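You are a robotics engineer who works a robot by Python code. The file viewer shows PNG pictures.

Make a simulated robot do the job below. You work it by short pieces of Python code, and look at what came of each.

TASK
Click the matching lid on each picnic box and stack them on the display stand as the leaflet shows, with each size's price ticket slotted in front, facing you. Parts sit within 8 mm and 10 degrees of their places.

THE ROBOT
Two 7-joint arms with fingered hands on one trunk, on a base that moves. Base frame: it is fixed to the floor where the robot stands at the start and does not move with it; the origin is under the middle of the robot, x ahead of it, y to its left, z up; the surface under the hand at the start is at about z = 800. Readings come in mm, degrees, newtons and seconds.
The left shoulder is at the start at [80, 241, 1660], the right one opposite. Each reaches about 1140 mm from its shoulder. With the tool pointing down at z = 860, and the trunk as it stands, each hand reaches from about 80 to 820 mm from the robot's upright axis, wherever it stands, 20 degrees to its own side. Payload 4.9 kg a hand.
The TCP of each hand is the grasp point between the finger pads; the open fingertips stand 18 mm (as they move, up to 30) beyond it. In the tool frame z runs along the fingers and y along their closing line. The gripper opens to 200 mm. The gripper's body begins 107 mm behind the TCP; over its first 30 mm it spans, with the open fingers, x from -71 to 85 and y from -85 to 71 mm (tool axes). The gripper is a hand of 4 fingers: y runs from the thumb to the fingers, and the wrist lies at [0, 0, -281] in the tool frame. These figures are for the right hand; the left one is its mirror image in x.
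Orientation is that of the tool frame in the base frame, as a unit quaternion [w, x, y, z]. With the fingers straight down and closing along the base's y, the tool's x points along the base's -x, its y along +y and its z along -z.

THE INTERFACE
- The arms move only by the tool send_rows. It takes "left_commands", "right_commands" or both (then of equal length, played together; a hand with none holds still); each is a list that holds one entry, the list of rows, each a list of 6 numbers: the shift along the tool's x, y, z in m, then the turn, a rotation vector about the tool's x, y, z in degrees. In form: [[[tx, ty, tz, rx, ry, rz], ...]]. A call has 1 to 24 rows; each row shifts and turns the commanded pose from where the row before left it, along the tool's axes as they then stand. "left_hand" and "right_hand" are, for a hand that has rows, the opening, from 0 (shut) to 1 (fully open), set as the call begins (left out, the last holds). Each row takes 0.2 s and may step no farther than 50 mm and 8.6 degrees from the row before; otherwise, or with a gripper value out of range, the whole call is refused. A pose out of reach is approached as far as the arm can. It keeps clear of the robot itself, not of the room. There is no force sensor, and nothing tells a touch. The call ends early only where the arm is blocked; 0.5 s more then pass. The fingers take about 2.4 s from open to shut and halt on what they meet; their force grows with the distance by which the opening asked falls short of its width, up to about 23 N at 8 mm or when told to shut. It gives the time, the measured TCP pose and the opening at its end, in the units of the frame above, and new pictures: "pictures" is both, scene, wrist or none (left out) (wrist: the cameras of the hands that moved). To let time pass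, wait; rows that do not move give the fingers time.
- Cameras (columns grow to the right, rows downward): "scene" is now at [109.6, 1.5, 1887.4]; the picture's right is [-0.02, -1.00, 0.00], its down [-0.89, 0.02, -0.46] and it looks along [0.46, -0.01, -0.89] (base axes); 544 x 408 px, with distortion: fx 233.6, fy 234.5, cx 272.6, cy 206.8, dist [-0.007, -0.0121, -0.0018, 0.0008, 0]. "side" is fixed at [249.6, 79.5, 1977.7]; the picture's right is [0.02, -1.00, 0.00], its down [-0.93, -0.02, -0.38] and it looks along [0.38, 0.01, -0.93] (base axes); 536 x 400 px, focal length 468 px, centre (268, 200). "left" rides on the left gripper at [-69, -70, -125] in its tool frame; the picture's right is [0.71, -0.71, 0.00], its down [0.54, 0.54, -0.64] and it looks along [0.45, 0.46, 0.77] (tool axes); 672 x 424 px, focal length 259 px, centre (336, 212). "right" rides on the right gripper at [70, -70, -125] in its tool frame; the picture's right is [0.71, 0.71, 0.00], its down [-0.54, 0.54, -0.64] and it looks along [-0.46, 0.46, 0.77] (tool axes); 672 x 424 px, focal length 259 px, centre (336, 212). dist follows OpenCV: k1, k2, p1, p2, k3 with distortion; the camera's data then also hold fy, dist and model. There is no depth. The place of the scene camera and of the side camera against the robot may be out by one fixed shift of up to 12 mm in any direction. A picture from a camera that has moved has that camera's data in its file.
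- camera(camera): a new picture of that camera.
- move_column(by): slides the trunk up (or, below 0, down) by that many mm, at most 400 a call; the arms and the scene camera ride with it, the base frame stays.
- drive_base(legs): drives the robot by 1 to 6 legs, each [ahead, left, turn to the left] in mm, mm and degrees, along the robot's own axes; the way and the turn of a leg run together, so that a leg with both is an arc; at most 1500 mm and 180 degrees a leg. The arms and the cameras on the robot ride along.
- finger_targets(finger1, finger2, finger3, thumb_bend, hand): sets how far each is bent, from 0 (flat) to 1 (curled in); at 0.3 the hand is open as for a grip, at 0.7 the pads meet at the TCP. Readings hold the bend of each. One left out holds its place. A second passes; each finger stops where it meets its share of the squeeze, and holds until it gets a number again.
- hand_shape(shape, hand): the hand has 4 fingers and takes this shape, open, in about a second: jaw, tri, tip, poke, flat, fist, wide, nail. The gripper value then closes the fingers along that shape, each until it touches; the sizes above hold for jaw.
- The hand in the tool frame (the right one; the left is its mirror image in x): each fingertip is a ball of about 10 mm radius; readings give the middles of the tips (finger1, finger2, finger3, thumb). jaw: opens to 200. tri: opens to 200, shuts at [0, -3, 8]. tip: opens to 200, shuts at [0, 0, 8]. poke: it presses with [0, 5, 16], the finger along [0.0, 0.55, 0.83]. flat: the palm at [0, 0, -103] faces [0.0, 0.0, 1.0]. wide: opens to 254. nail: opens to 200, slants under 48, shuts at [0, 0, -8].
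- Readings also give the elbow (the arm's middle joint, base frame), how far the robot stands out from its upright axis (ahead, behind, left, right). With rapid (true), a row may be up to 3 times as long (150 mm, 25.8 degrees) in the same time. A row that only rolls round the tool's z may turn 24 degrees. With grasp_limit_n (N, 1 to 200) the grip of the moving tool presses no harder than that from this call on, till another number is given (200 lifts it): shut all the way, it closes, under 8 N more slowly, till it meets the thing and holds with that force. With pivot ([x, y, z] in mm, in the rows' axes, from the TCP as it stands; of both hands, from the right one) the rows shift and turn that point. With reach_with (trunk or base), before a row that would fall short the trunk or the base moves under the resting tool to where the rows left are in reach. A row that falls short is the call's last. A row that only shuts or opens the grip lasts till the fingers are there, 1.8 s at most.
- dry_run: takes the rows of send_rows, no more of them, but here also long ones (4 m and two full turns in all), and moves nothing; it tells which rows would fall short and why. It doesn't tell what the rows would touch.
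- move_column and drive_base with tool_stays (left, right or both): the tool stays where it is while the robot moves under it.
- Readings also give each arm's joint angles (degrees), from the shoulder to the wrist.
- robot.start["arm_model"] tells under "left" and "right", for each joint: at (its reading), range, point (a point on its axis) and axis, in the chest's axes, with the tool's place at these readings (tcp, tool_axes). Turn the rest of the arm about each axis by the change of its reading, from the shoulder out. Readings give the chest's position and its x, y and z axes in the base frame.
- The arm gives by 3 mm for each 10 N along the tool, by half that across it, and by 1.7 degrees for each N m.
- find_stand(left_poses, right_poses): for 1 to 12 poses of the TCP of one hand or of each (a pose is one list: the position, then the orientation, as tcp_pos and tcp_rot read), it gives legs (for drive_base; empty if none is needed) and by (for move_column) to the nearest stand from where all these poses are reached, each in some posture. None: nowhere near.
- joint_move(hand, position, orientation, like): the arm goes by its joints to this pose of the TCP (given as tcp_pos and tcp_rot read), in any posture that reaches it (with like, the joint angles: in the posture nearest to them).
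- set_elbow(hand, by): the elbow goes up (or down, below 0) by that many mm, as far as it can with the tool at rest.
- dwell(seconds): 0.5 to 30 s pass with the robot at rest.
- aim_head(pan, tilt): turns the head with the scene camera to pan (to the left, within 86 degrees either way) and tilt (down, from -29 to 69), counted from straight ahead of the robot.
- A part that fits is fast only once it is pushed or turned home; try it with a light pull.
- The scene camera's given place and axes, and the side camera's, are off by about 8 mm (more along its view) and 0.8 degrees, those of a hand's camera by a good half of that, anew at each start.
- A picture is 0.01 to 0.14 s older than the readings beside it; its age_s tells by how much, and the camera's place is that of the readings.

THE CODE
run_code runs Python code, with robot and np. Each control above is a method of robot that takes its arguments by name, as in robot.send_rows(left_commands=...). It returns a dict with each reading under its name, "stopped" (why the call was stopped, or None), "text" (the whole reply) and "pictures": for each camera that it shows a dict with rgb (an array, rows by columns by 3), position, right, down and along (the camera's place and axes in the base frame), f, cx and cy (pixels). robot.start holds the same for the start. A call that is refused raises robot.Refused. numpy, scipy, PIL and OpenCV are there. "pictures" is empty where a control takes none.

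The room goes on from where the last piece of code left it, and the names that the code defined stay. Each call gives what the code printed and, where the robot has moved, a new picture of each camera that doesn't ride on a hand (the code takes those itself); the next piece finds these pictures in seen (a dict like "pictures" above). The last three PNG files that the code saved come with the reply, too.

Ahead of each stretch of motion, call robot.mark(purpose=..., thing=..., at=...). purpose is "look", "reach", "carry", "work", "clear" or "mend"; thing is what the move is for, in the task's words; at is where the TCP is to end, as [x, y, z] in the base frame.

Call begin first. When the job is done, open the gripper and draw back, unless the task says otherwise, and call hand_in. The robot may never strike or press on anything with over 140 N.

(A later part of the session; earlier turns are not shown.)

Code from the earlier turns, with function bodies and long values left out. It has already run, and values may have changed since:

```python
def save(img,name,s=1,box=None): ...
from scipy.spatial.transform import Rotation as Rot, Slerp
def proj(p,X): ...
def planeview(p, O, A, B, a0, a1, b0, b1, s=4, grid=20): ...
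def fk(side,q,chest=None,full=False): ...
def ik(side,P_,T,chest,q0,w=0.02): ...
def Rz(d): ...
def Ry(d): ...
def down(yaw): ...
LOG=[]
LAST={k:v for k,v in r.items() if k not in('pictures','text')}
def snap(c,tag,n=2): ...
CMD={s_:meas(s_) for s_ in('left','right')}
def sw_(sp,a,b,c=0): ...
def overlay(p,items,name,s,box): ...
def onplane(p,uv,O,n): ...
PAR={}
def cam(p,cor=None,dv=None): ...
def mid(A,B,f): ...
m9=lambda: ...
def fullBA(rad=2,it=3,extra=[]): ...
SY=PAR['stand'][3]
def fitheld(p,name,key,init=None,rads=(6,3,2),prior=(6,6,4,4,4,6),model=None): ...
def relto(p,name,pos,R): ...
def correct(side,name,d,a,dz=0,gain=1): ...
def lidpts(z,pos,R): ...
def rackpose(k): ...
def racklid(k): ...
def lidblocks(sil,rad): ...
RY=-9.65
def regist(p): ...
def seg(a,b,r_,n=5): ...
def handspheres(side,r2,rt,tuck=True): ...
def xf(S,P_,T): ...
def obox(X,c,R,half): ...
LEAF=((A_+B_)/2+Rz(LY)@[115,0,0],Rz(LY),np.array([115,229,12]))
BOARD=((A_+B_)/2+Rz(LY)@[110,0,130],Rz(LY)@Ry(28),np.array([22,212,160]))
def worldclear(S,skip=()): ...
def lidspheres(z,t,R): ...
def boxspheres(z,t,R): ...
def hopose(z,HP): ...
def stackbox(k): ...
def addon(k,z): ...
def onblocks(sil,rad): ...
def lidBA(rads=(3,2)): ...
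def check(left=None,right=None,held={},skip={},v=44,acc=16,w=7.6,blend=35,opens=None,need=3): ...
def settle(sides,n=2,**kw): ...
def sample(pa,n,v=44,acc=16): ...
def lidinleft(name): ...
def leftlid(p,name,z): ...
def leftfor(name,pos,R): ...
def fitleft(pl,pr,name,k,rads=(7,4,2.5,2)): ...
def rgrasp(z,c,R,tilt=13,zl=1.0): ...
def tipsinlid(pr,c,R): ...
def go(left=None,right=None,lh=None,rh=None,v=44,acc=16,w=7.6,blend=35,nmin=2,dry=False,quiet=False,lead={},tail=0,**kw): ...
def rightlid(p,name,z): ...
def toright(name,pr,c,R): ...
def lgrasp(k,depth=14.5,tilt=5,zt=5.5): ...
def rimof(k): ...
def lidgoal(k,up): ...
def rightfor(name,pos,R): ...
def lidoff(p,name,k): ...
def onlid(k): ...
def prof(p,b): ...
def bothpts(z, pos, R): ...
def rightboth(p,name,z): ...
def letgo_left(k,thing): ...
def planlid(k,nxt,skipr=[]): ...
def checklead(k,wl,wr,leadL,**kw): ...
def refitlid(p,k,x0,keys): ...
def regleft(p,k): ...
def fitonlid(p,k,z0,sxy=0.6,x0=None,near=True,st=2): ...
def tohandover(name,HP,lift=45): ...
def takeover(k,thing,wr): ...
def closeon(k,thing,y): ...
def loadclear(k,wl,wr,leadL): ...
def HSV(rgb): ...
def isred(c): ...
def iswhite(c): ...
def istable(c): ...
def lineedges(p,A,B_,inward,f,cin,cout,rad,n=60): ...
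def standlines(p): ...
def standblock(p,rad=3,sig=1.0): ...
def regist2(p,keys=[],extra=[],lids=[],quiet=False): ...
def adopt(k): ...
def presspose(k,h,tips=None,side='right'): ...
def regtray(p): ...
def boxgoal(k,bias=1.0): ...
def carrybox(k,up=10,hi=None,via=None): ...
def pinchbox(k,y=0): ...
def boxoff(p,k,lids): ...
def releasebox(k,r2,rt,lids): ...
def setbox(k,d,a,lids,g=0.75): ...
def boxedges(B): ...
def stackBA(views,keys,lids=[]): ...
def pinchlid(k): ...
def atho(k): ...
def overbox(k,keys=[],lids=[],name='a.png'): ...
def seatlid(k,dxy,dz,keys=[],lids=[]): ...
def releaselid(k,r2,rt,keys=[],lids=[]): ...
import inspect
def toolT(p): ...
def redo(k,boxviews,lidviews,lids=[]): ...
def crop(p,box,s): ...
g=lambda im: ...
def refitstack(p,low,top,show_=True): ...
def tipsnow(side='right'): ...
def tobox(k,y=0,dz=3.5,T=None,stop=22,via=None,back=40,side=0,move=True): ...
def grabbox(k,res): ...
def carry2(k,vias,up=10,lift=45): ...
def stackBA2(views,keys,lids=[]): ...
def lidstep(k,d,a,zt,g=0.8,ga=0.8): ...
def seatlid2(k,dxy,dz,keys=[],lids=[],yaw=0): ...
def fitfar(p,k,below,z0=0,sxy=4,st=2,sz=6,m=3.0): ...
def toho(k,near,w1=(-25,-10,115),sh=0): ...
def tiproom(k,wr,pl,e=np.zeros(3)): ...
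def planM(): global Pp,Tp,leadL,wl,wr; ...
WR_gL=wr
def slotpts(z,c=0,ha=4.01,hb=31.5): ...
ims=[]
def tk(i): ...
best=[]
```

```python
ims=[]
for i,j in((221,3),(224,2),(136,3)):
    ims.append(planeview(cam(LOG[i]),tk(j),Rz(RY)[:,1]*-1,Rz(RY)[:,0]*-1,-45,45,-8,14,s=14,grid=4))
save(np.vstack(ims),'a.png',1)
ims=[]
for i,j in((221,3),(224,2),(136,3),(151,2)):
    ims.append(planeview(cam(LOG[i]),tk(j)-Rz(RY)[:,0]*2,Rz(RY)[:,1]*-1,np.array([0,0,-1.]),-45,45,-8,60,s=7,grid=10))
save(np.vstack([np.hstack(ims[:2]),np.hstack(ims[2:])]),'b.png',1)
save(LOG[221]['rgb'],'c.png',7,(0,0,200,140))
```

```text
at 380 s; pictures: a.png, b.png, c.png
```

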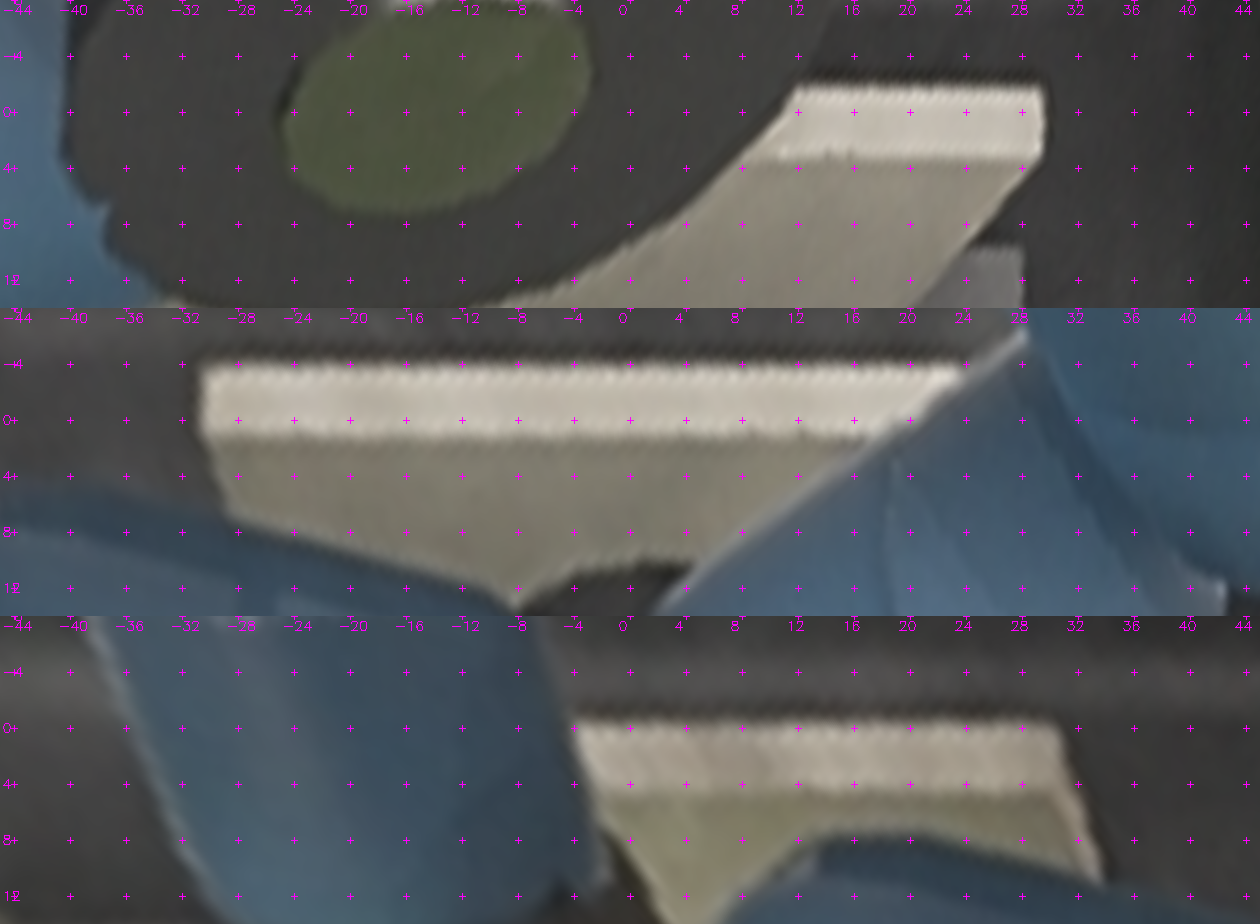

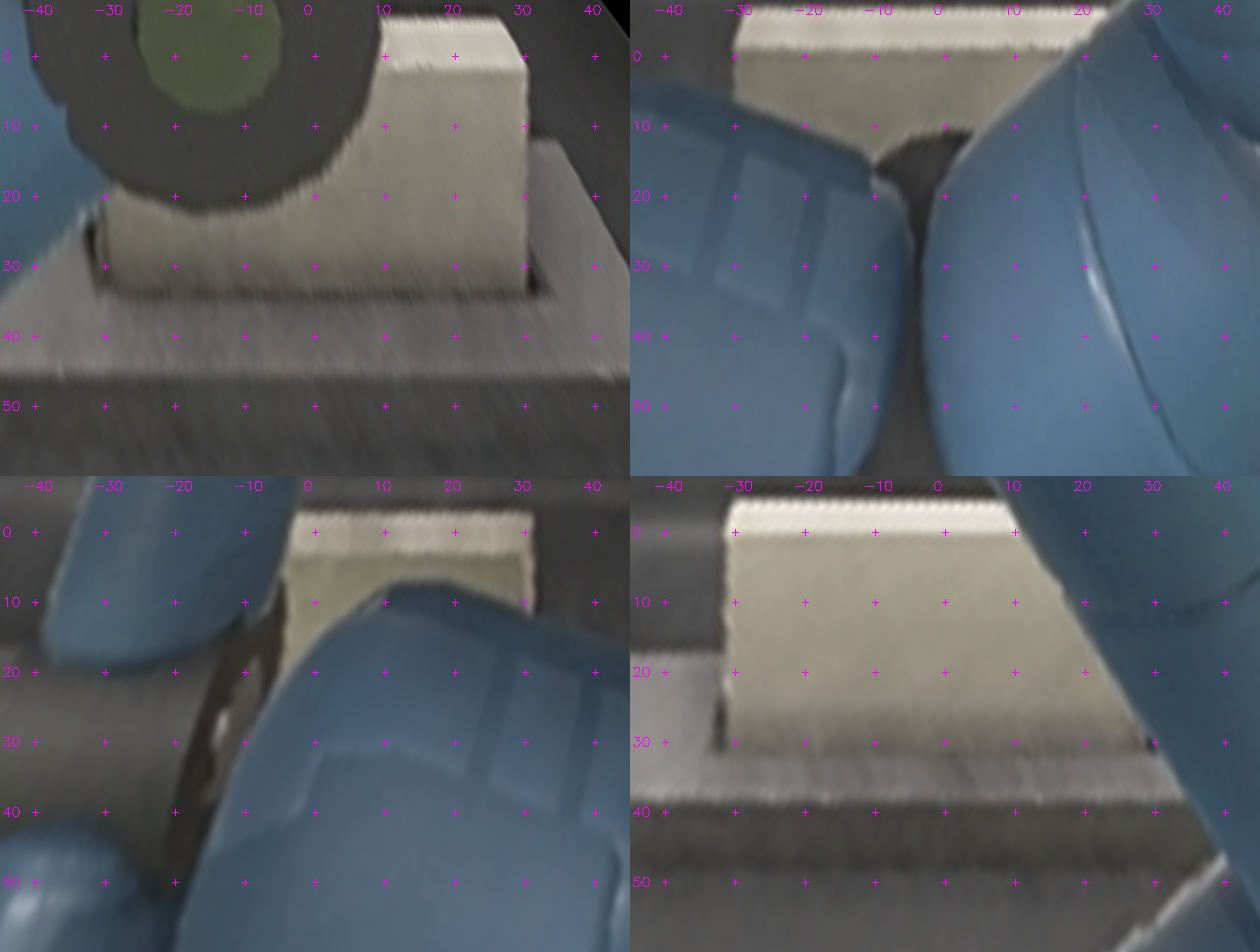

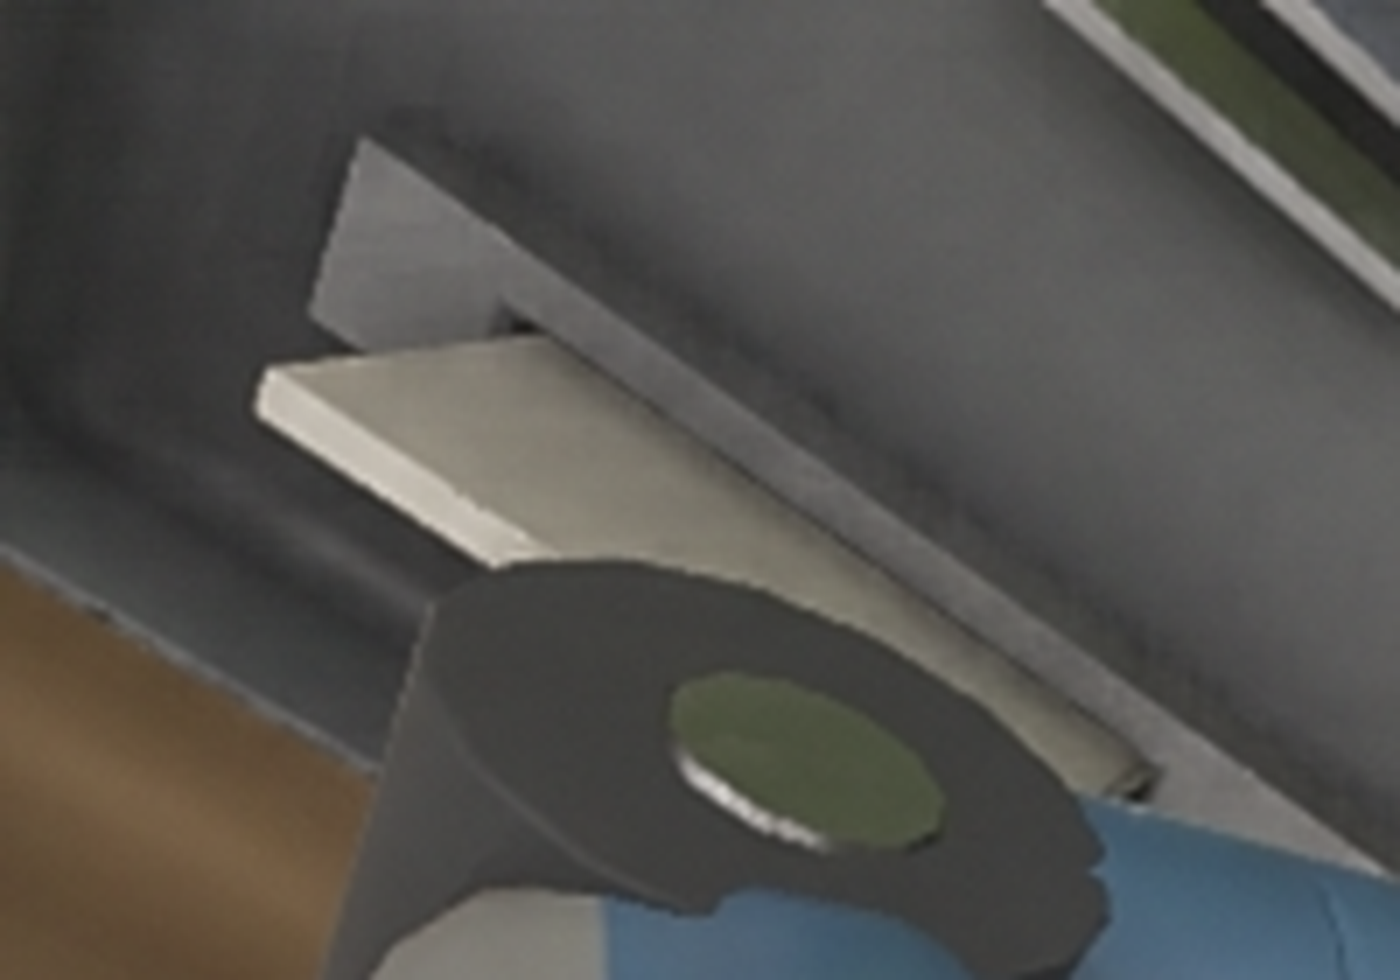

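```python
print(LAST.keys())
def q_(T):
    q=Rot.from_matrix(T).as_quat(); return [q[3],q[0],q[1],q[2]]
TH=down(RY+90)
for j in(1,2,3):
    for dz in(3,40,150):
        P_=tk(j)+[0,0,dz]; r=robot.find_stand(left_poses=[list(map(float,P_))+q_(TH)]); S=xf(handspheres('left',48,43),P_,TH)
        print(j,dz,r['text'][:110],'| leaflet',round(float((obox(S[:,:3],*LEAF)-S[:,3]).min()),1),round(float((obox(S[:,:3],*BOARD)-S[:,3]).min()),1))
```

```text
dict_keys(['stopped', 'time_s', 'left_tcp_pos', 'left_tcp_rot', 'left_grip_width', 'left_shape', 'left_bend', 'left_fingertips', 'left_joint angles', 'left_elbow', 'right_tcp_pos', 'right_tcp_rot', 'right_grip_width', 'right_shape', 'right_bend', 'right_fingertips', 'right_joint angles', 'right_elbow', "left joints allow a turn about the tool's z of", "right joints allow a turn about the tool's z of", 'trunk travel left (down, up)', 'robot x, y, heading', 'stands out', 'chest position', 'chest axes', 'head pan, tilt'])
1 3 legs: [[0.0, 75.0, 0.0], [0.0, 0.0, -15.0]]
by: -400.0 | leaflet 177.9 197.2
1 40 legs: [[0.0, 150.0, 0.0], [0.0, 0.0, -15.0]]
by: -300.0 | leaflet 174.8 191.1
1 150 legs: [[0.0, 75.0, 0.0], [0.0, 0.0, -15.0]]
by: -300.0 | leaflet 183.0 190.5
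2 3 legs: [[0.0, 0.0, -15.0]]
by: -400.0 | leaflet 87.0 108.9
2 40 legs: [[0.0, 0.0, -15.0]]
by: -400.0 | leaflet 85.4 101.0
2 150 legs: [[0.0, 0.0, -15.0]]
by: -300.0 | leaflet 100.4 100.0
3 3 legs: [[0.0, 0.0, -15.0]]
by: -300.0 | leaflet -1.9 28.3
3 40 legs: [[0.0, 0.0, -15.0]]
by: -300.0 | leaflet 1.2 16.0
3 150 legs: [[0.0, 0.0, -15.0]]
by: -200.0 | leaflet 26.4 14.2
at 380 s; pictures: scene, side
```

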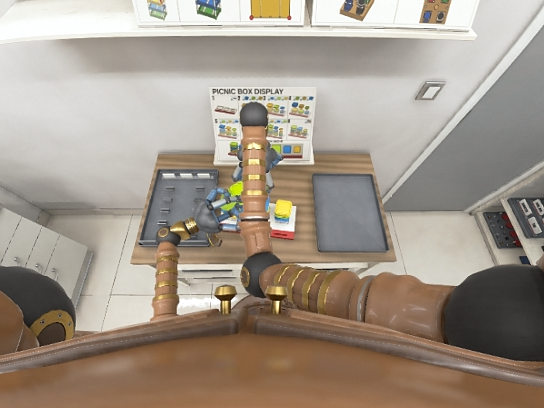

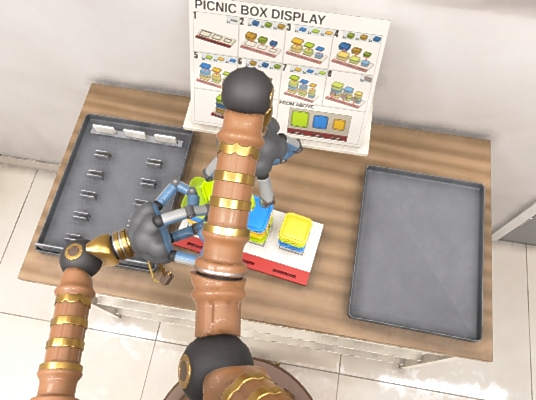

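```python
cp=np.array(LAST['chest position']); cR=np.array(LAST['chest axes']).T; print(cp,cR,LAST['stands out'],LAST['robot x, y, heading'],LAST['trunk travel left (down, up)'])
print(fk('left',np.array(LAST['left_joint angles']),(cp,cR))[0],LAST['left_tcp_pos'])
def holdT(lean): return Rz(RY)@Ry(-lean)@down(90)     # lean>0: wrist toward the robot
def slotT(lean): return Rz(SY)@Ry(-lean)@down(-90)
print(holdT(20)[:,2],slotT(45))
def slotc(z): return slotpts(z).mean(0)
for dzc in(0,-60,-120,-200):
    ch=(cp+[0,0,dzc],cR); print('trunk',dzc)
    for lean in(0,8,15):
        out=[]
        for j in(1,2,3):
            q,e=ik('left',tk(j)+[0,0,3],holdT(lean),ch,np.array([12,38,16,40,-12,-80,60.])); out.append((round(e,1),q.round().astype(int).tolist()))
        print('  lean',lean,out)
    out=[]
    for z in'LMS':
        T=slotT(45); q,e=ik('left',slotc(z)+[0,0,26]-8*T[:,2],T,ch,np.array([-10,0,16,95,0,-60,-110.])); out.append((round(e,1),q.round().astype(int).tolist()))
    print('  slots',out)
```

```text
[  72.7  178.8 1610.7] [[ 0.99  0.17  0.  ]
 [-0.17  0.99  0.  ]
 [-0.   -0.    1.  ]] [703.0, 300.0, 397.0, 345.0] [64.5, 175.4, -9.7] [-629.0, 211.0]
[ 587.71  187.5  1075.  ] [590.5, 188.3, 1073.4]
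[ 0.34 -0.06 -0.94] [[ 0.68 -0.29  0.68]
 [-0.21 -0.96 -0.21]
 [ 0.71  0.   -0.71]]
trunk 0
  lean 0 [(np.float64(24.3), [19, 51, 17, 11, -15, -56, 67]), (np.float64(10.2), [13, 51, 12, 11, -11, -59, 75]), (np.float64(1.9), [6, 51, 13, 11, -11, -61, 81])]
  lean 8 [(np.float64(7.1), [20, 51, 18, 11, -12, -52, 64]), (np.float64(0.0), [9, 41, 18, 31, -10, -63, 70]), (np.float64(0.0), [1, 36, 18, 40, -9, -67, 77])]
  lean 15 [(np.float64(0.0), [17, 41, 20, 29, -6, -56, 59]), (np.float64(0.0), [7, 33, 19, 44, -5, -62, 67]), (np.float64(0.0), [-1, 29, 18, 50, -5, -64, 76])]
  slots [(np.float64(0.0), [-3, -26, -4, 102, -1, -30, -91]), (np.float64(0.0), [5, -26, -24, 99, -26, -32, -68]), (np.float64(0.0), [-21, -15, -24, 92, -43, -47, -34])]
trunk -60
  lean 0 [(np.float64(5.5), [19, 56, 17, 11, -15, -65, 68]), (np.float64(0.0), [9, 45, 17, 32, -12, -76, 72]), (np.float64(0.0), [1, 41, 17, 41, -11, -80, 78])]
  lean 8 [(np.float64(0.0), [15, 43, 19, 36, -9, -71, 62]), (np.float64(0.0), [6, 36, 19, 48, -8, -76, 69]), (np.float64(0.0), [-1, 33, 17, 54, -7, -78, 77])]
  lean 15 [(np.float64(0.0), [14, 36, 20, 48, -4, -69, 59]), (np.float64(0.0), [5, 30, 19, 57, -4, -72, 68]), (np.float64(0.0), [-2, 27, 17, 62, -4, -74, 77])]
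  slots [(np.float64(0.0), [-4, -29, -4, 111, -2, -38, -90]), (np.float64(0.0), [-2, -27, -21, 109, -25, -41, -68]), (np.float64(0.0), [-20, -17, -25, 102, -39, -53, -41])]
trunk -120
  lean 0 [(np.float64(0.0), [15, 49, 17, 34, -13, -82, 65]), (np.float64(0.0), [7, 42, 17, 47, -12, -88, 71]), (np.float64(0.0), [-1, 39, 17, 53, -11, -90, 77])]
  lean 8 [(np.float64(0.0), [13, 40, 19, 50, -8, -82, 62]), (np.float64(0.0), [5, 35, 18, 59, -8, -85, 69]), (np.float64(0.0), [-2, 32, 17, 64, -7, -87, 77])]
  lean 15 [(np.float64(0.0), [12, 35, 20, 59, -4, -79, 60]), (np.float64(0.0), [4, 30, 19, 67, -4, -81, 68]), (np.float64(0.0), [-2, 27, 16, 71, -4, -82, 77])]
  slots [(np.float64(0.0), [-5, -30, -3, 121, -2, -46, -89]), (np.float64(0.0), [-7, -27, -19, 118, -24, -49, -68]), (np.float64(0.0), [-22, -18, -24, 111, -37, -60, -46])]
trunk -200
  lean 0 [(np.float64(0.0), [13, 46, 17, 50, -13, -95, 63]), (np.float64(0.0), [5, 41, 17, 59, -12, -99, 70]), (np.float64(0.0), [-2, 39, 17, 64, -11, -101, 77])]
  lean 8 [(np.float64(0.0), [12, 40, 19, 61, -9, -93, 62]), (np.float64(0.0), [4, 35, 18, 69, -8, -96, 69]), (np.float64(0.0), [-3, 33, 17, 73, -7, -97, 77])]
  lean 15 [(np.float64(0.0), [11, 35, 20, 69, -4, -89, 61]), (np.float64(0.0), [4, 31, 19, 76, -4, -92, 69]), (np.float64(0.0), [-3, 28, 16, 80, -4, -93, 77])]
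  slots [(np.float64(0.0), [-7, -29, -2, 131, -3, -57, -88]), (np.float64(0.0), [-12, -26, -17, 128, -23, -61, -69]), (np.float64(0.0), [-25, -16, -23, 121, -34, -71, -51])]
at 380 s; pictures: none, as the robot has not moved
```

```python
pl=[p for p in LOG if p['cam']=='left'][-1]
wr=[(p_+[0,0,0.6],T_) for p_,T_ in WR_gL]
tiproom('gL',wr,pl,np.array([0,2,-1.8]))
ok=takeover('gL','green large lid',wr); print(ok)
```

```text
[[64, 76, 38], [64, -53, 26]]
[[61, 75, 36], [61, -54, 26]]
[[56, 74, 34], [56, -55, 25]]
[[50, 73, 32], [50, -56, 24]]
[[44, 72, 29], [44, -57, 22]]
[[39, 71, 27], [38, -59, 21]]
[[33, 69, 25], [32, -60, 20]]
[[27, 68, 22], [26, -61, 19]]
[[21, 67, 20], [20, -63, 18]]
[[15, 66, 17], [14, -64, 17]]
[[9, 65, 13], [8, -65, 13]]
[[4, 64, 8], [3, -65, 8]]
[[1, 64, 3], [0, -65, 4]]
[[-1, 64, 1], [-1, -65, 2]]
right t 381.9 pos [ 636.5  165.1 1073. ] err [-0.15  3.44 -1.45] rot err [-0.33  0.06 -0.01] w 71.6 fingers bend [0.75, 0.48, 0.75, 0.48] 
   tips [[34.9, 0.0, -38.6], [-0.6, 64.6, 8.5], [-34.7, 0.3, -38.9], [0.1, -64.8, 8.0]] q [-74.3, 46.8, 79.6, 91.4, -36.7, -112.4, -35.7] chest z 1611.1
l_gL [ 30.95 -11.45  39.76   3.37  -1.33  -5.88] +- [0.56 0.68 0.92 0.19 0.2  0.23] [(125, np.float64(0.23)), (150, np.float64(0.03))] [-0.18  0.42  0.02 -0.   -0.01  0.01] [ 0.19 -0.42 -0.01 -0.03 -0.01 -0.  ]
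lid in right [-1.95 -1.17  8.99] [ -0.27 -12.56  -0.18] tips in lid [array([-1.04, 65.78,  0.44]), array([ -1.95, -63.62,   1.73])]
right t 382.9 pos [ 636.4  164.6 1073. ] err [-0.25  2.94 -1.45] rot err [-0.49  0.03  0.  ] w 68.0 fingers bend [0.75, 0.5, 0.75, 0.52] 
   tips [[34.9, 0.0, -38.6], [0.2, 57.9, 8.9], [-34.7, 0.3, -38.9], [0.5, -58.3, 10.3]] q [-74.3, 46.8, 79.6, 91.4, -36.7, -112.4, -35.7] chest z 1611.1
l_gL [ 30.52 -12.69  39.69   5.54  -1.95  -5.61] +- [0.57 0.67 0.91 0.19 0.2  0.23] [(122, np.float64(0.23)), (143, np.float64(0.21))] [-0.19  0.44  0.06 -0.   -0.01  0.02] [ 0.18 -0.44 -0.08 -0.03 -0.   -0.01]
lid in right [-1.66 -0.94 10.34] [ -0.66 -10.29   0.23] tips in lid [array([-1.87, 58.85,  1.1 ]), array([ -1.84, -57.36,   1.05])]
half width 58.10440424479725 want 58.045659730789566
left t 384.0 pos [ 590.8  188.2 1073.3] err [-0.85 -2.89 -1.44] rot err [ 0.21 -0.09 -0.25] w 45.9 fingers bend [0.75, 0.66, 0.75, 0.63] 
   tips [[-34.7, -0.3, -37.7], [-0.6, 19.9, 8.6], [34.2, -0.2, -39.1], [-0.1, -23.9, 6.4]] q [-0.9, -18.8, 13.0, 100.2, 97.0, -71.4, -99.5] chest z 1611.1
right t 384.0 pos [ 636.5  164.6 1072.8] err [-0.15  2.94 -1.65] rot err [-0.49  0.03  0.  ] w 66.5 fingers bend [0.75, 0.5, 0.75, 0.52] 
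   tips [[34.9, 0.0, -38.6], [0.8, 59.6, 8.7], [-34.7, 0.3, -38.9], [-0.5, -57.9, 9.2]] q [-74.3, 46.8, 79.6, 91.4, -36.7, -112.4, -35.7] chest z 1611.1
l_gL [ 32.07 -12.24  40.32   4.5   -1.86  -5.66] +- [0.57 0.57 0.69 0.18 0.21 0.18] [(123, np.float64(0.22)), (124, np.float64(0.02))] [-0.2   0.57 -0.12 -0.    0.01  0.03] [ 0.21 -0.57  0.13 -0.03 -0.02 -0.02]
lid in right [-1.77  0.36 10.36] [ -0.51 -11.33   0.18] tips in lid [array([-2.43, 59.25,  1.63]), array([ -0.79, -58.25,   1.89])]
r_gL [ -1.77   0.36  10.36  -0.51 -11.33   0.18]
left tips in lid [array([-32.89, -36.6 ,  26.18]), array([-31.74, -31.79, -17.4 ])]
True
at 384 s; pictures: scene, side, a.png, b.png
```

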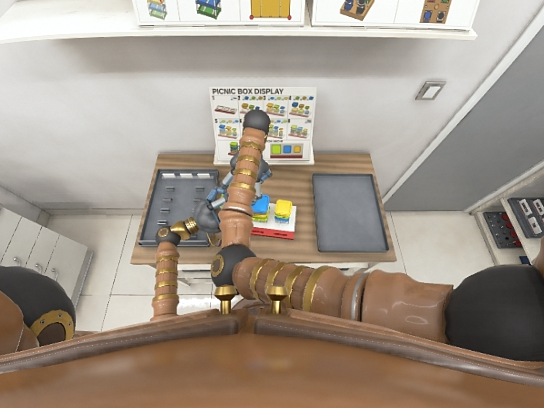

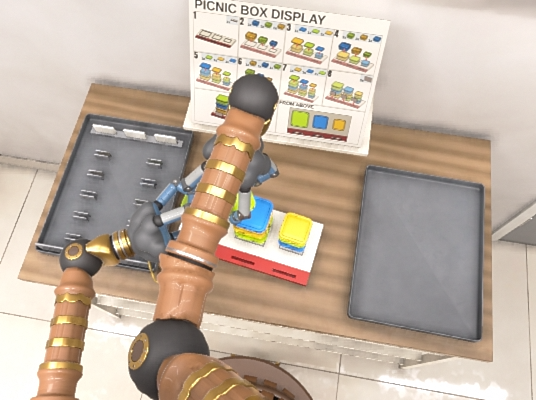

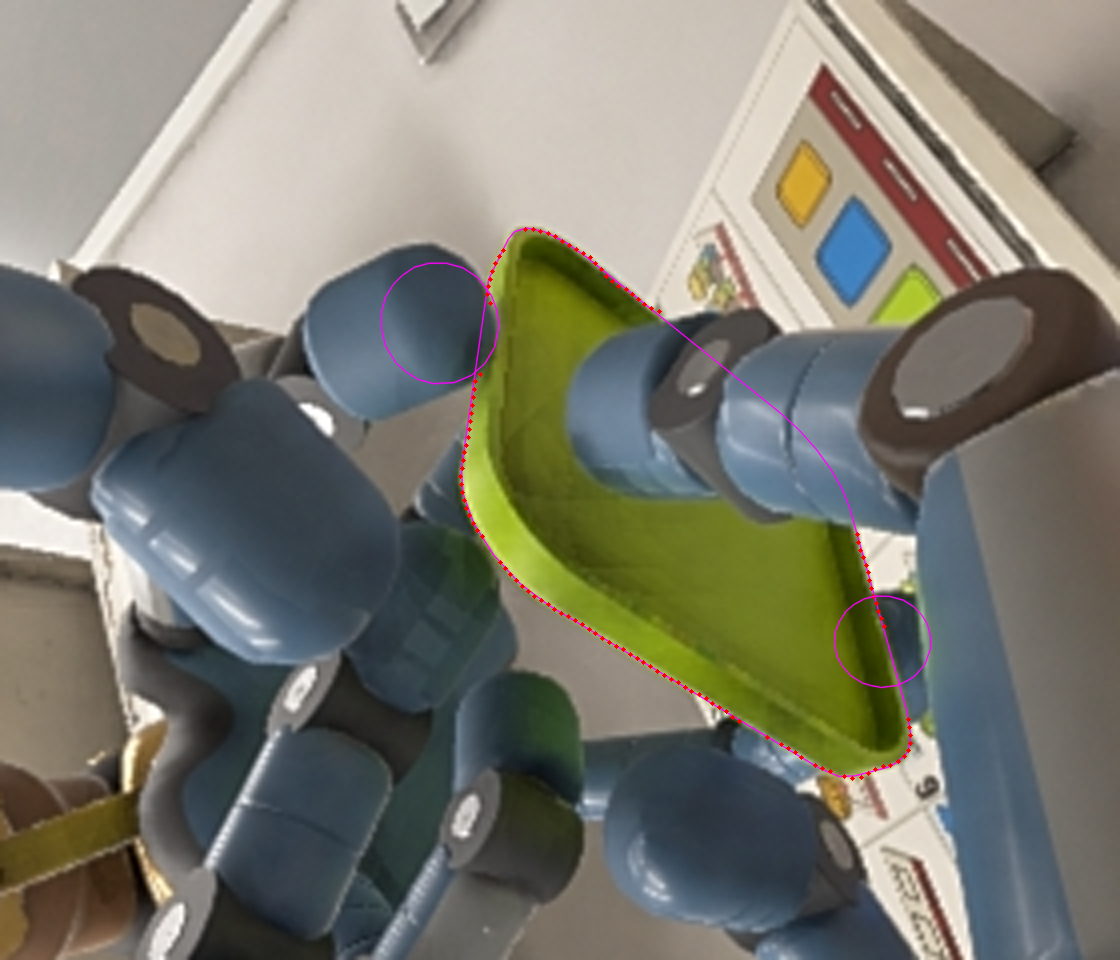

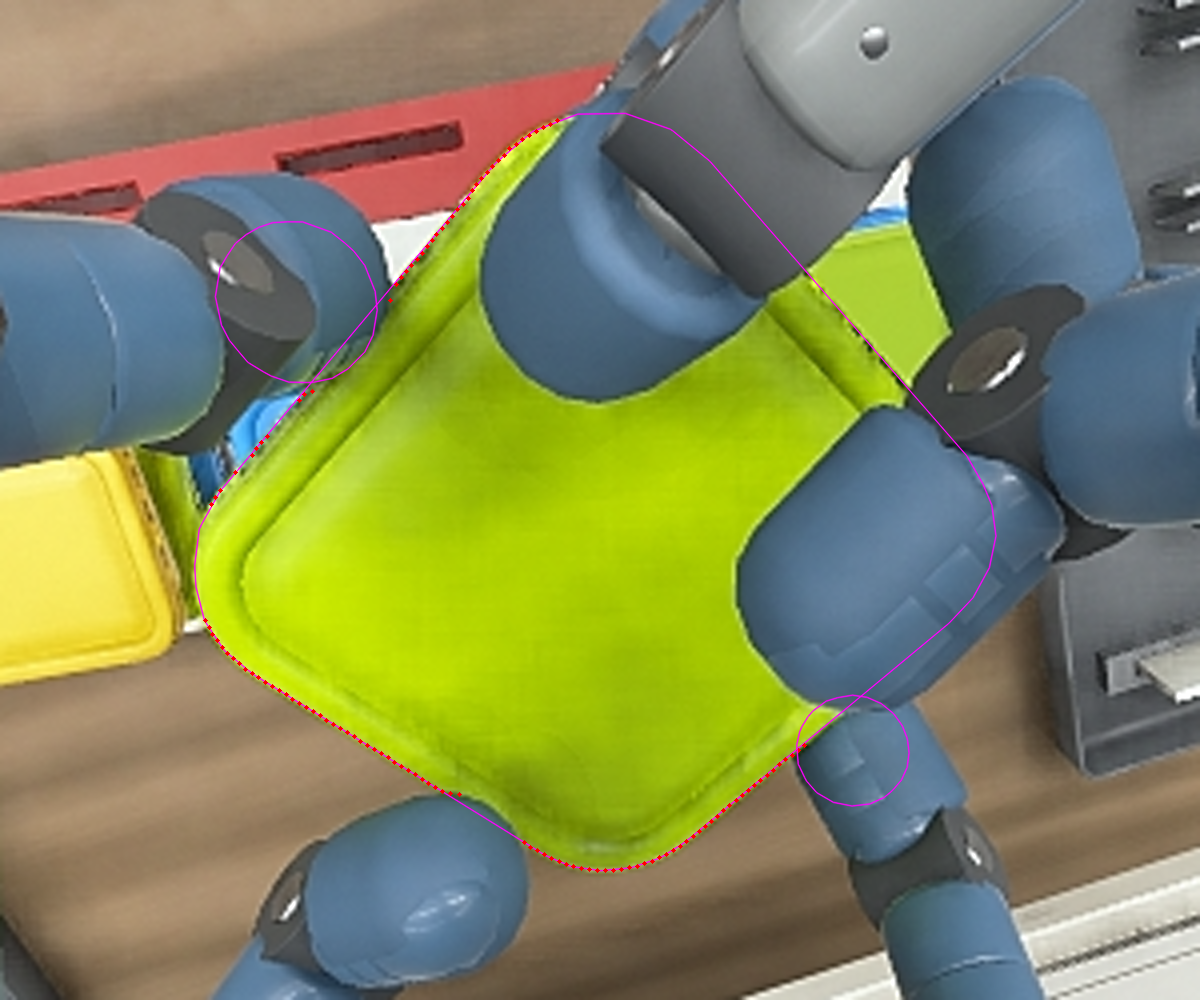

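```python
LEAN=16
def tgrasp(j,up=0,depth=5.5,ecc=0):
    T=holdT(LEAN); return tk(j)+[0,0,up-depth]-8*T[:,2]+ecc*T[:,1],T
Pp,Tp,leadL,wl=planlid('gL',tgrasp(1)); pr_,Tr=CMD['right']; pl,Tl=CMD['left']; Pg,Tg=tgrasp(1,up=34)
wl=[wl[0],(np.array([680,420,1060.]),mid(Tl,Tg,0.55)),(Pg+[-25,-12,45],Tg),(Pg,Tg)]
wr=[(pr_+[12,-8,-2],Tr),(pr_+[25,10,-30],mid(Tr,Tp,0.45)),(Pp+[0,0,40],Tp),(Pp,Tp)]
print(np.degrees(Rot.from_matrix(Tg@Tl.T).magnitude()))
ok=checklead('gL',wl,wr,leadL,need=1.5) and loadclear('gL',wl,wr,leadL)>2; print(ok)
```

```text
147.6761079451618
24 rows {'left': (17.0, 'k1', 24), 'right': (5.9, 'stackL', 24), 'hands': (19.1, '((8), (52))', 0.5), 'right load': (7.0, 'stackL', 24)}
25 rows: in reach
lid to left hand [  5.  31.  50.  59.  69.  79.  90. 101. 113. 124. 134. 141. 145. 141. 139. 142. 147. 156. 168. 188. 214. 243. 259. 265.]
True
at 384 s; pictures: scene, side
```

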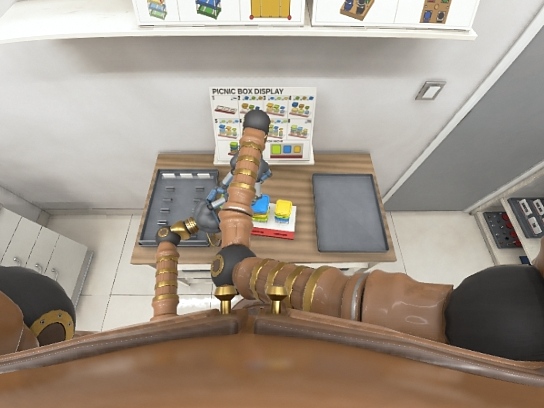

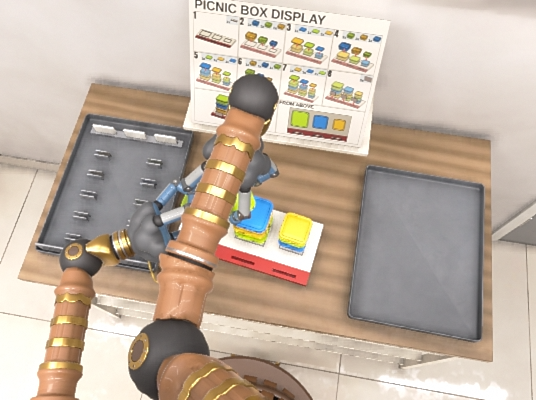

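```python
robot.mark(purpose='carry',thing='green large lid',at=(Pp-[0,0,13]).round().tolist())
go(left=wl,right=wr,lead={'left':leadL},blend=25,tail=1,w=8.2,v=47)
R112,d,a=overbox('gL',[],['bL']); save(R112['rgb'],'c.png',6,(210,50,450,290))
L89=snap('left','pre k1',2); save(L89['rgb'],'b.png',2.5)
```

```text
left t 390.8 pos [935.4 542.8 882.1] err [ 1.48 -4.77  2.8 ] rot err [ 0.15 -0.06 -0.53] w 45.9 fingers bend [0.75, 0.66, 0.75, 0.63] 
   tips [[-34.7, -0.3, -37.7], [-0.6, 19.9, 8.6], [34.2, -0.2, -39.1], [-0.1, -23.9, 6.4]] q [17.4, 34.0, 11.2, 47.2, 1.1, -66.0, 61.5] chest z 1610.7
right t 390.8 pos [678.7 232.3 968. ] err [-0.05  0.99 -0.02] rot err [-0.01 -0.05  0.04] w 66.5 fingers bend [0.75, 0.5, 0.75, 0.52] 
   tips [[34.9, 0.0, -38.6], [0.8, 59.6, 8.7], [-34.7, 0.3, -38.9], [-0.5, -57.9, 9.2]] q [-80.4, 51.5, 93.2, 80.4, -40.6, -81.4, 1.5] chest z 1610.7
dv [ 0.7  -1.34  0.01 -0.08 -0.07 -0.02] +- [0.28 0.3  0.58] [(83, 0.1), (43, 0.21)]
r_gL [ -1.35  -0.78  10.34  -0.21 -11.32   0.33] change [ 0.42 -1.14 -0.02  0.3   0.01  0.16] 126 0.04
lid - rim [ 1.57 -0.45 11.47] [-0.11  0.25 -0.1 ] tool-cmd [ 2.53 -1.14 -1.14]
at 391 s; pictures: scene, side, a.png, c.png, b.png
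```

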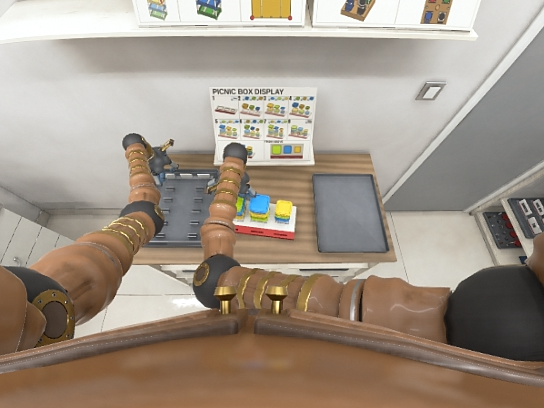

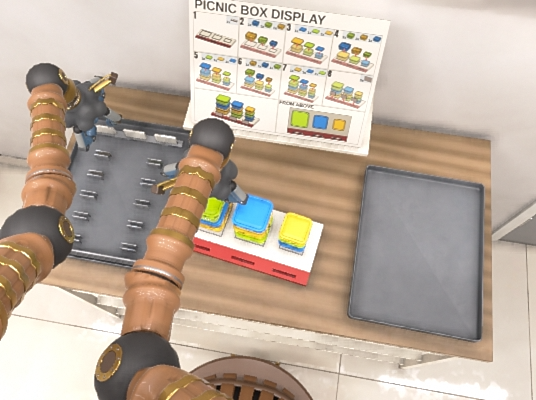

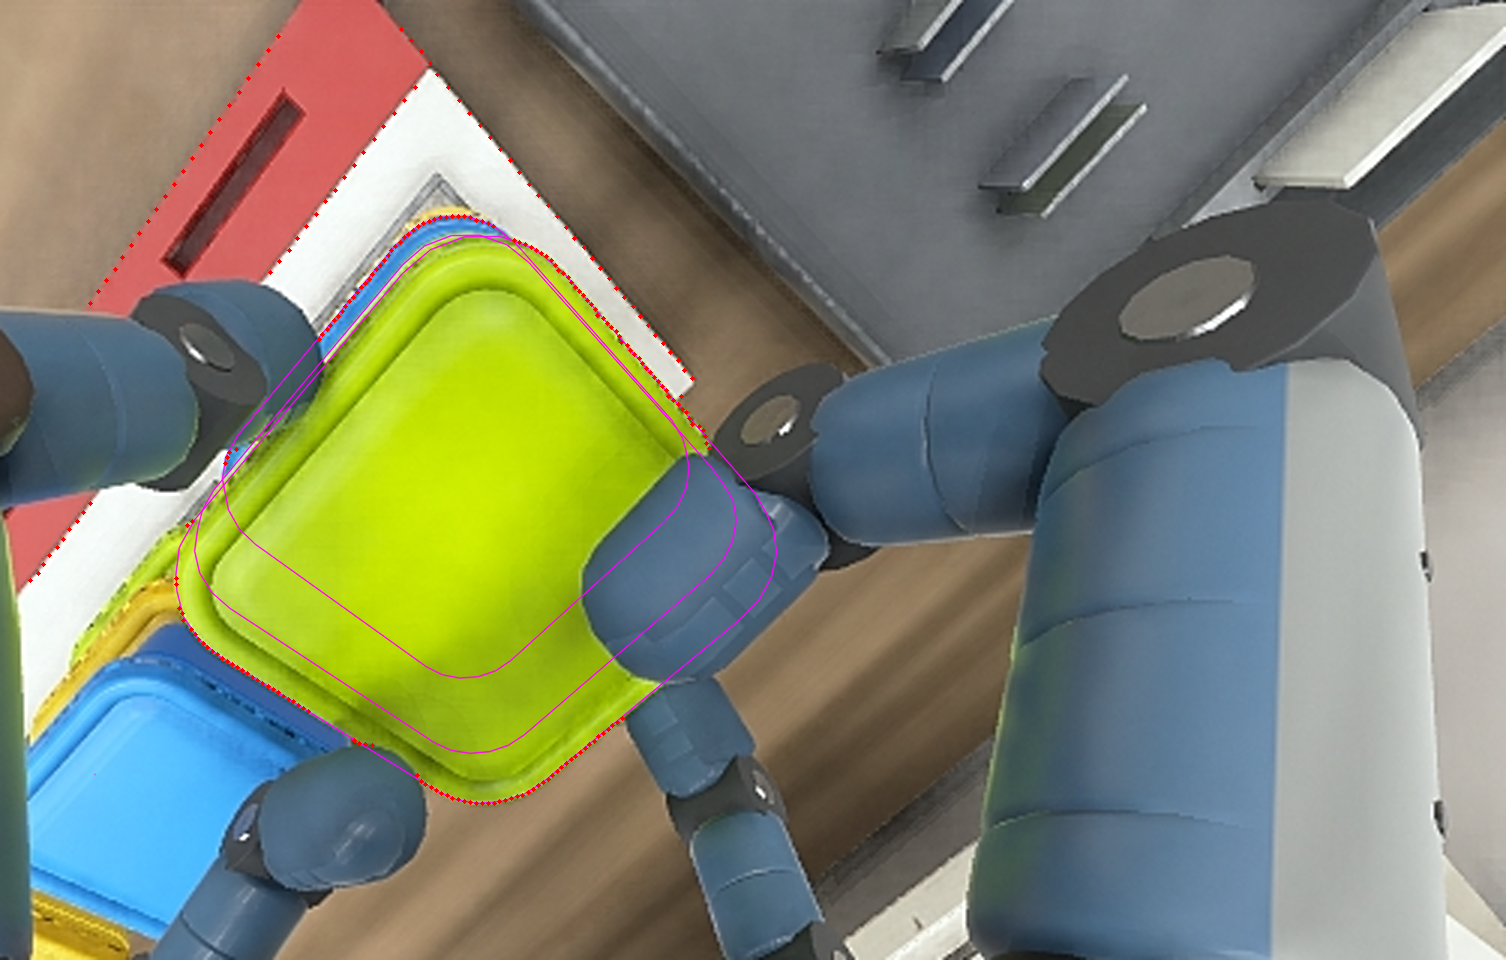

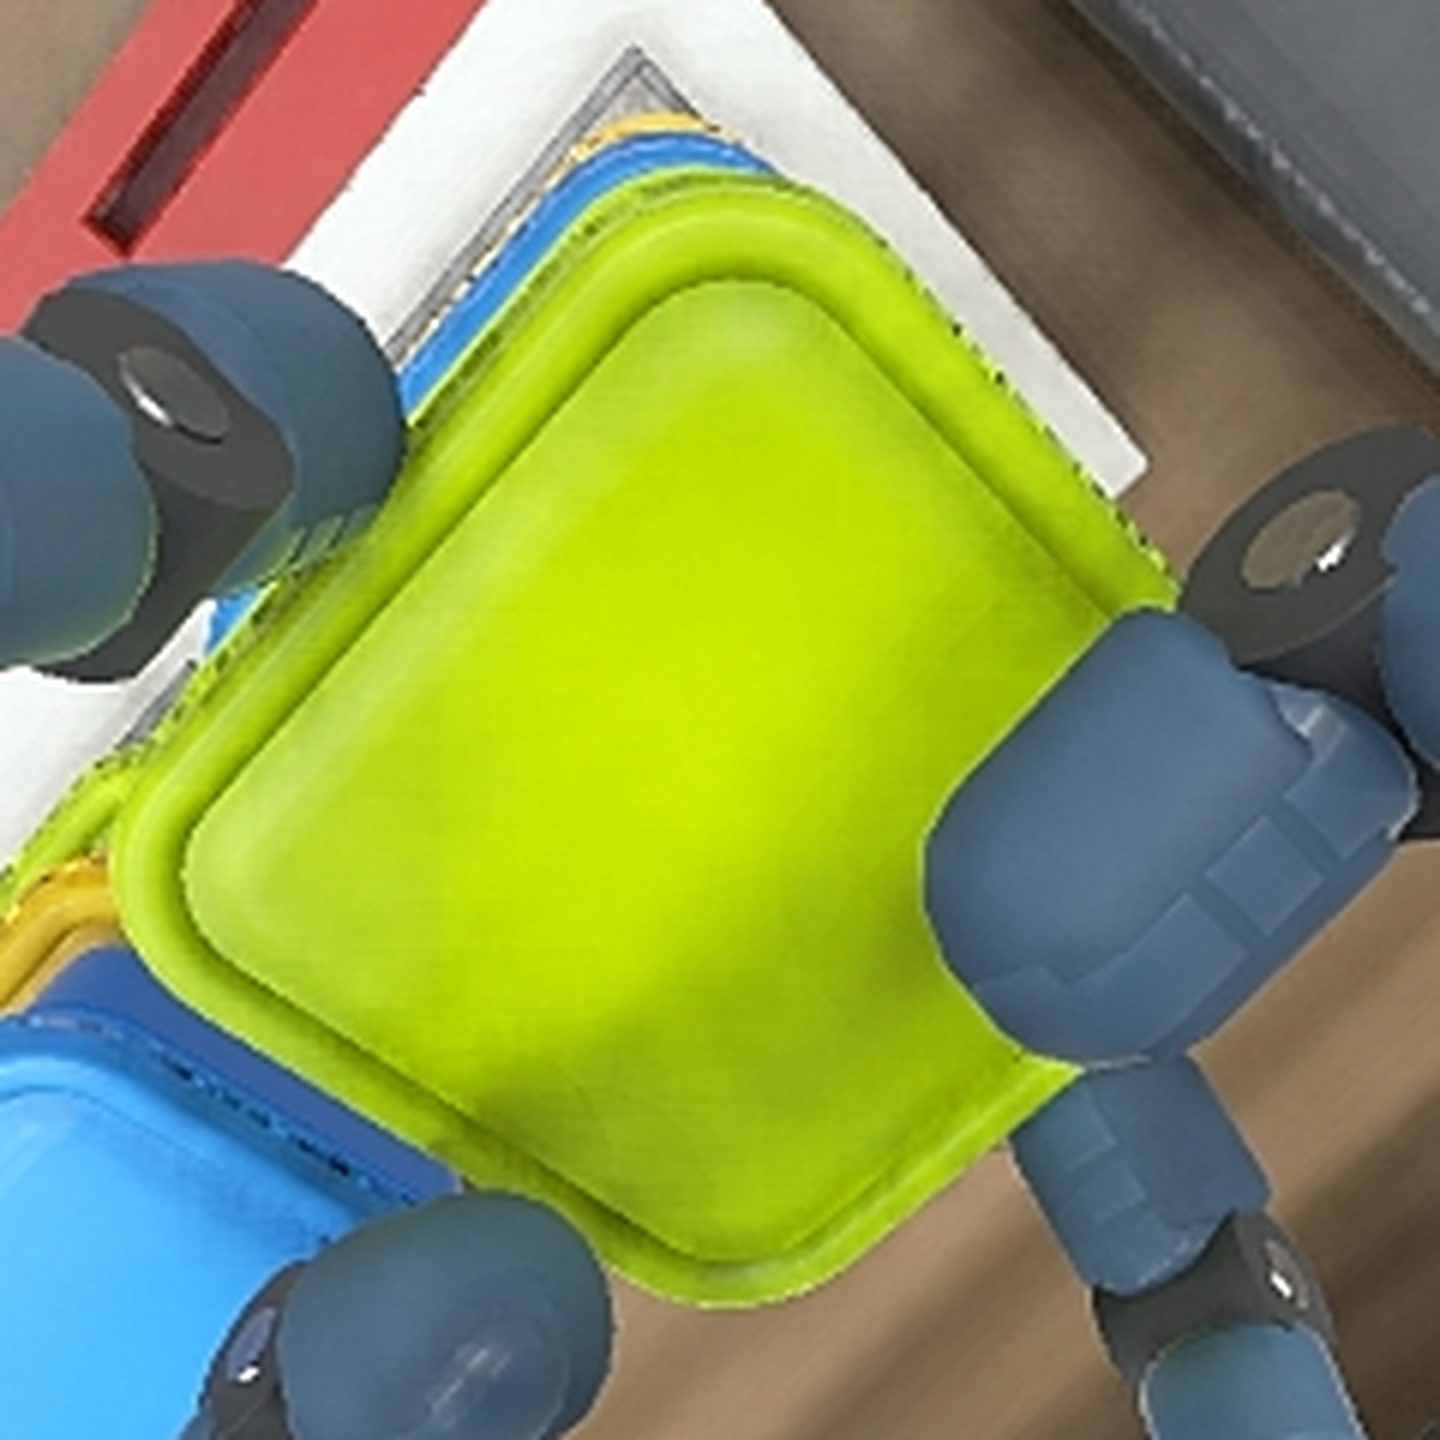

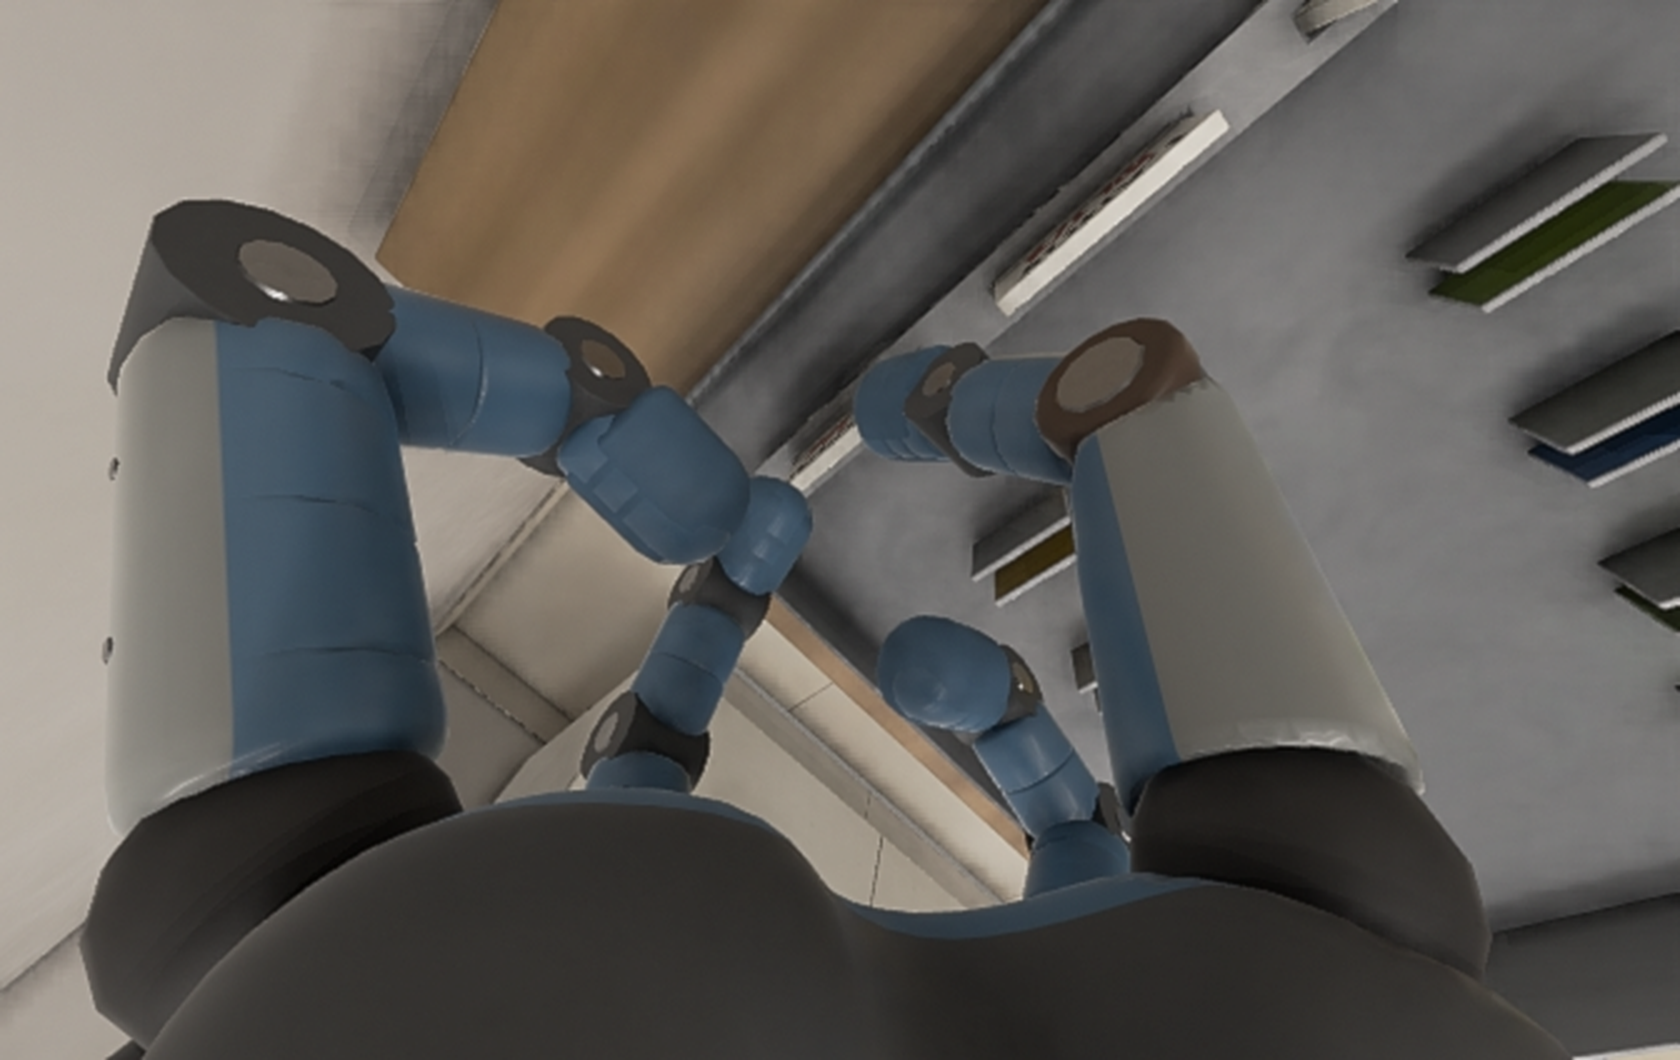

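```python
go(right=[lidstep('gL',d,a,7.5,g=0.95)],acc=4,tail=1)
R113,d,a=overbox('gL',[],['bL'])
```

```text
right t 391.5 pos [677.6 234.  963.3] err [ 1.13  1.84 -0.75] rot err [-0.4  -0.21  0.01] w 66.5 fingers bend [0.75, 0.5, 0.75, 0.52] 
   tips [[34.9, 0.0, -38.6], [0.8, 59.6, 8.7], [-34.7, 0.3, -38.9], [-0.5, -57.9, 9.2]] q [-81.1, 51.1, 93.4, 80.5, -40.2, -80.7, 1.7] chest z 1610.7
dv [ 0.77 -0.95 -0.15 -0.08 -0.06  0.01] +- [0.32 0.35 0.62] [(84, 0.1), (7, 0.14)]
r_gL [ -1.7   -0.81   9.98  -0.2  -11.24   0.36] change [-0.35 -0.03 -0.37  0.01  0.08  0.03] 143 0.21
lid - rim [-0.57  1.09  7.1 ] [-0.13 -0.13 -0.2 ] tool-cmd [ 2.76 -0.03 -1.82]
at 392 s; pictures: scene, side, a.png
```

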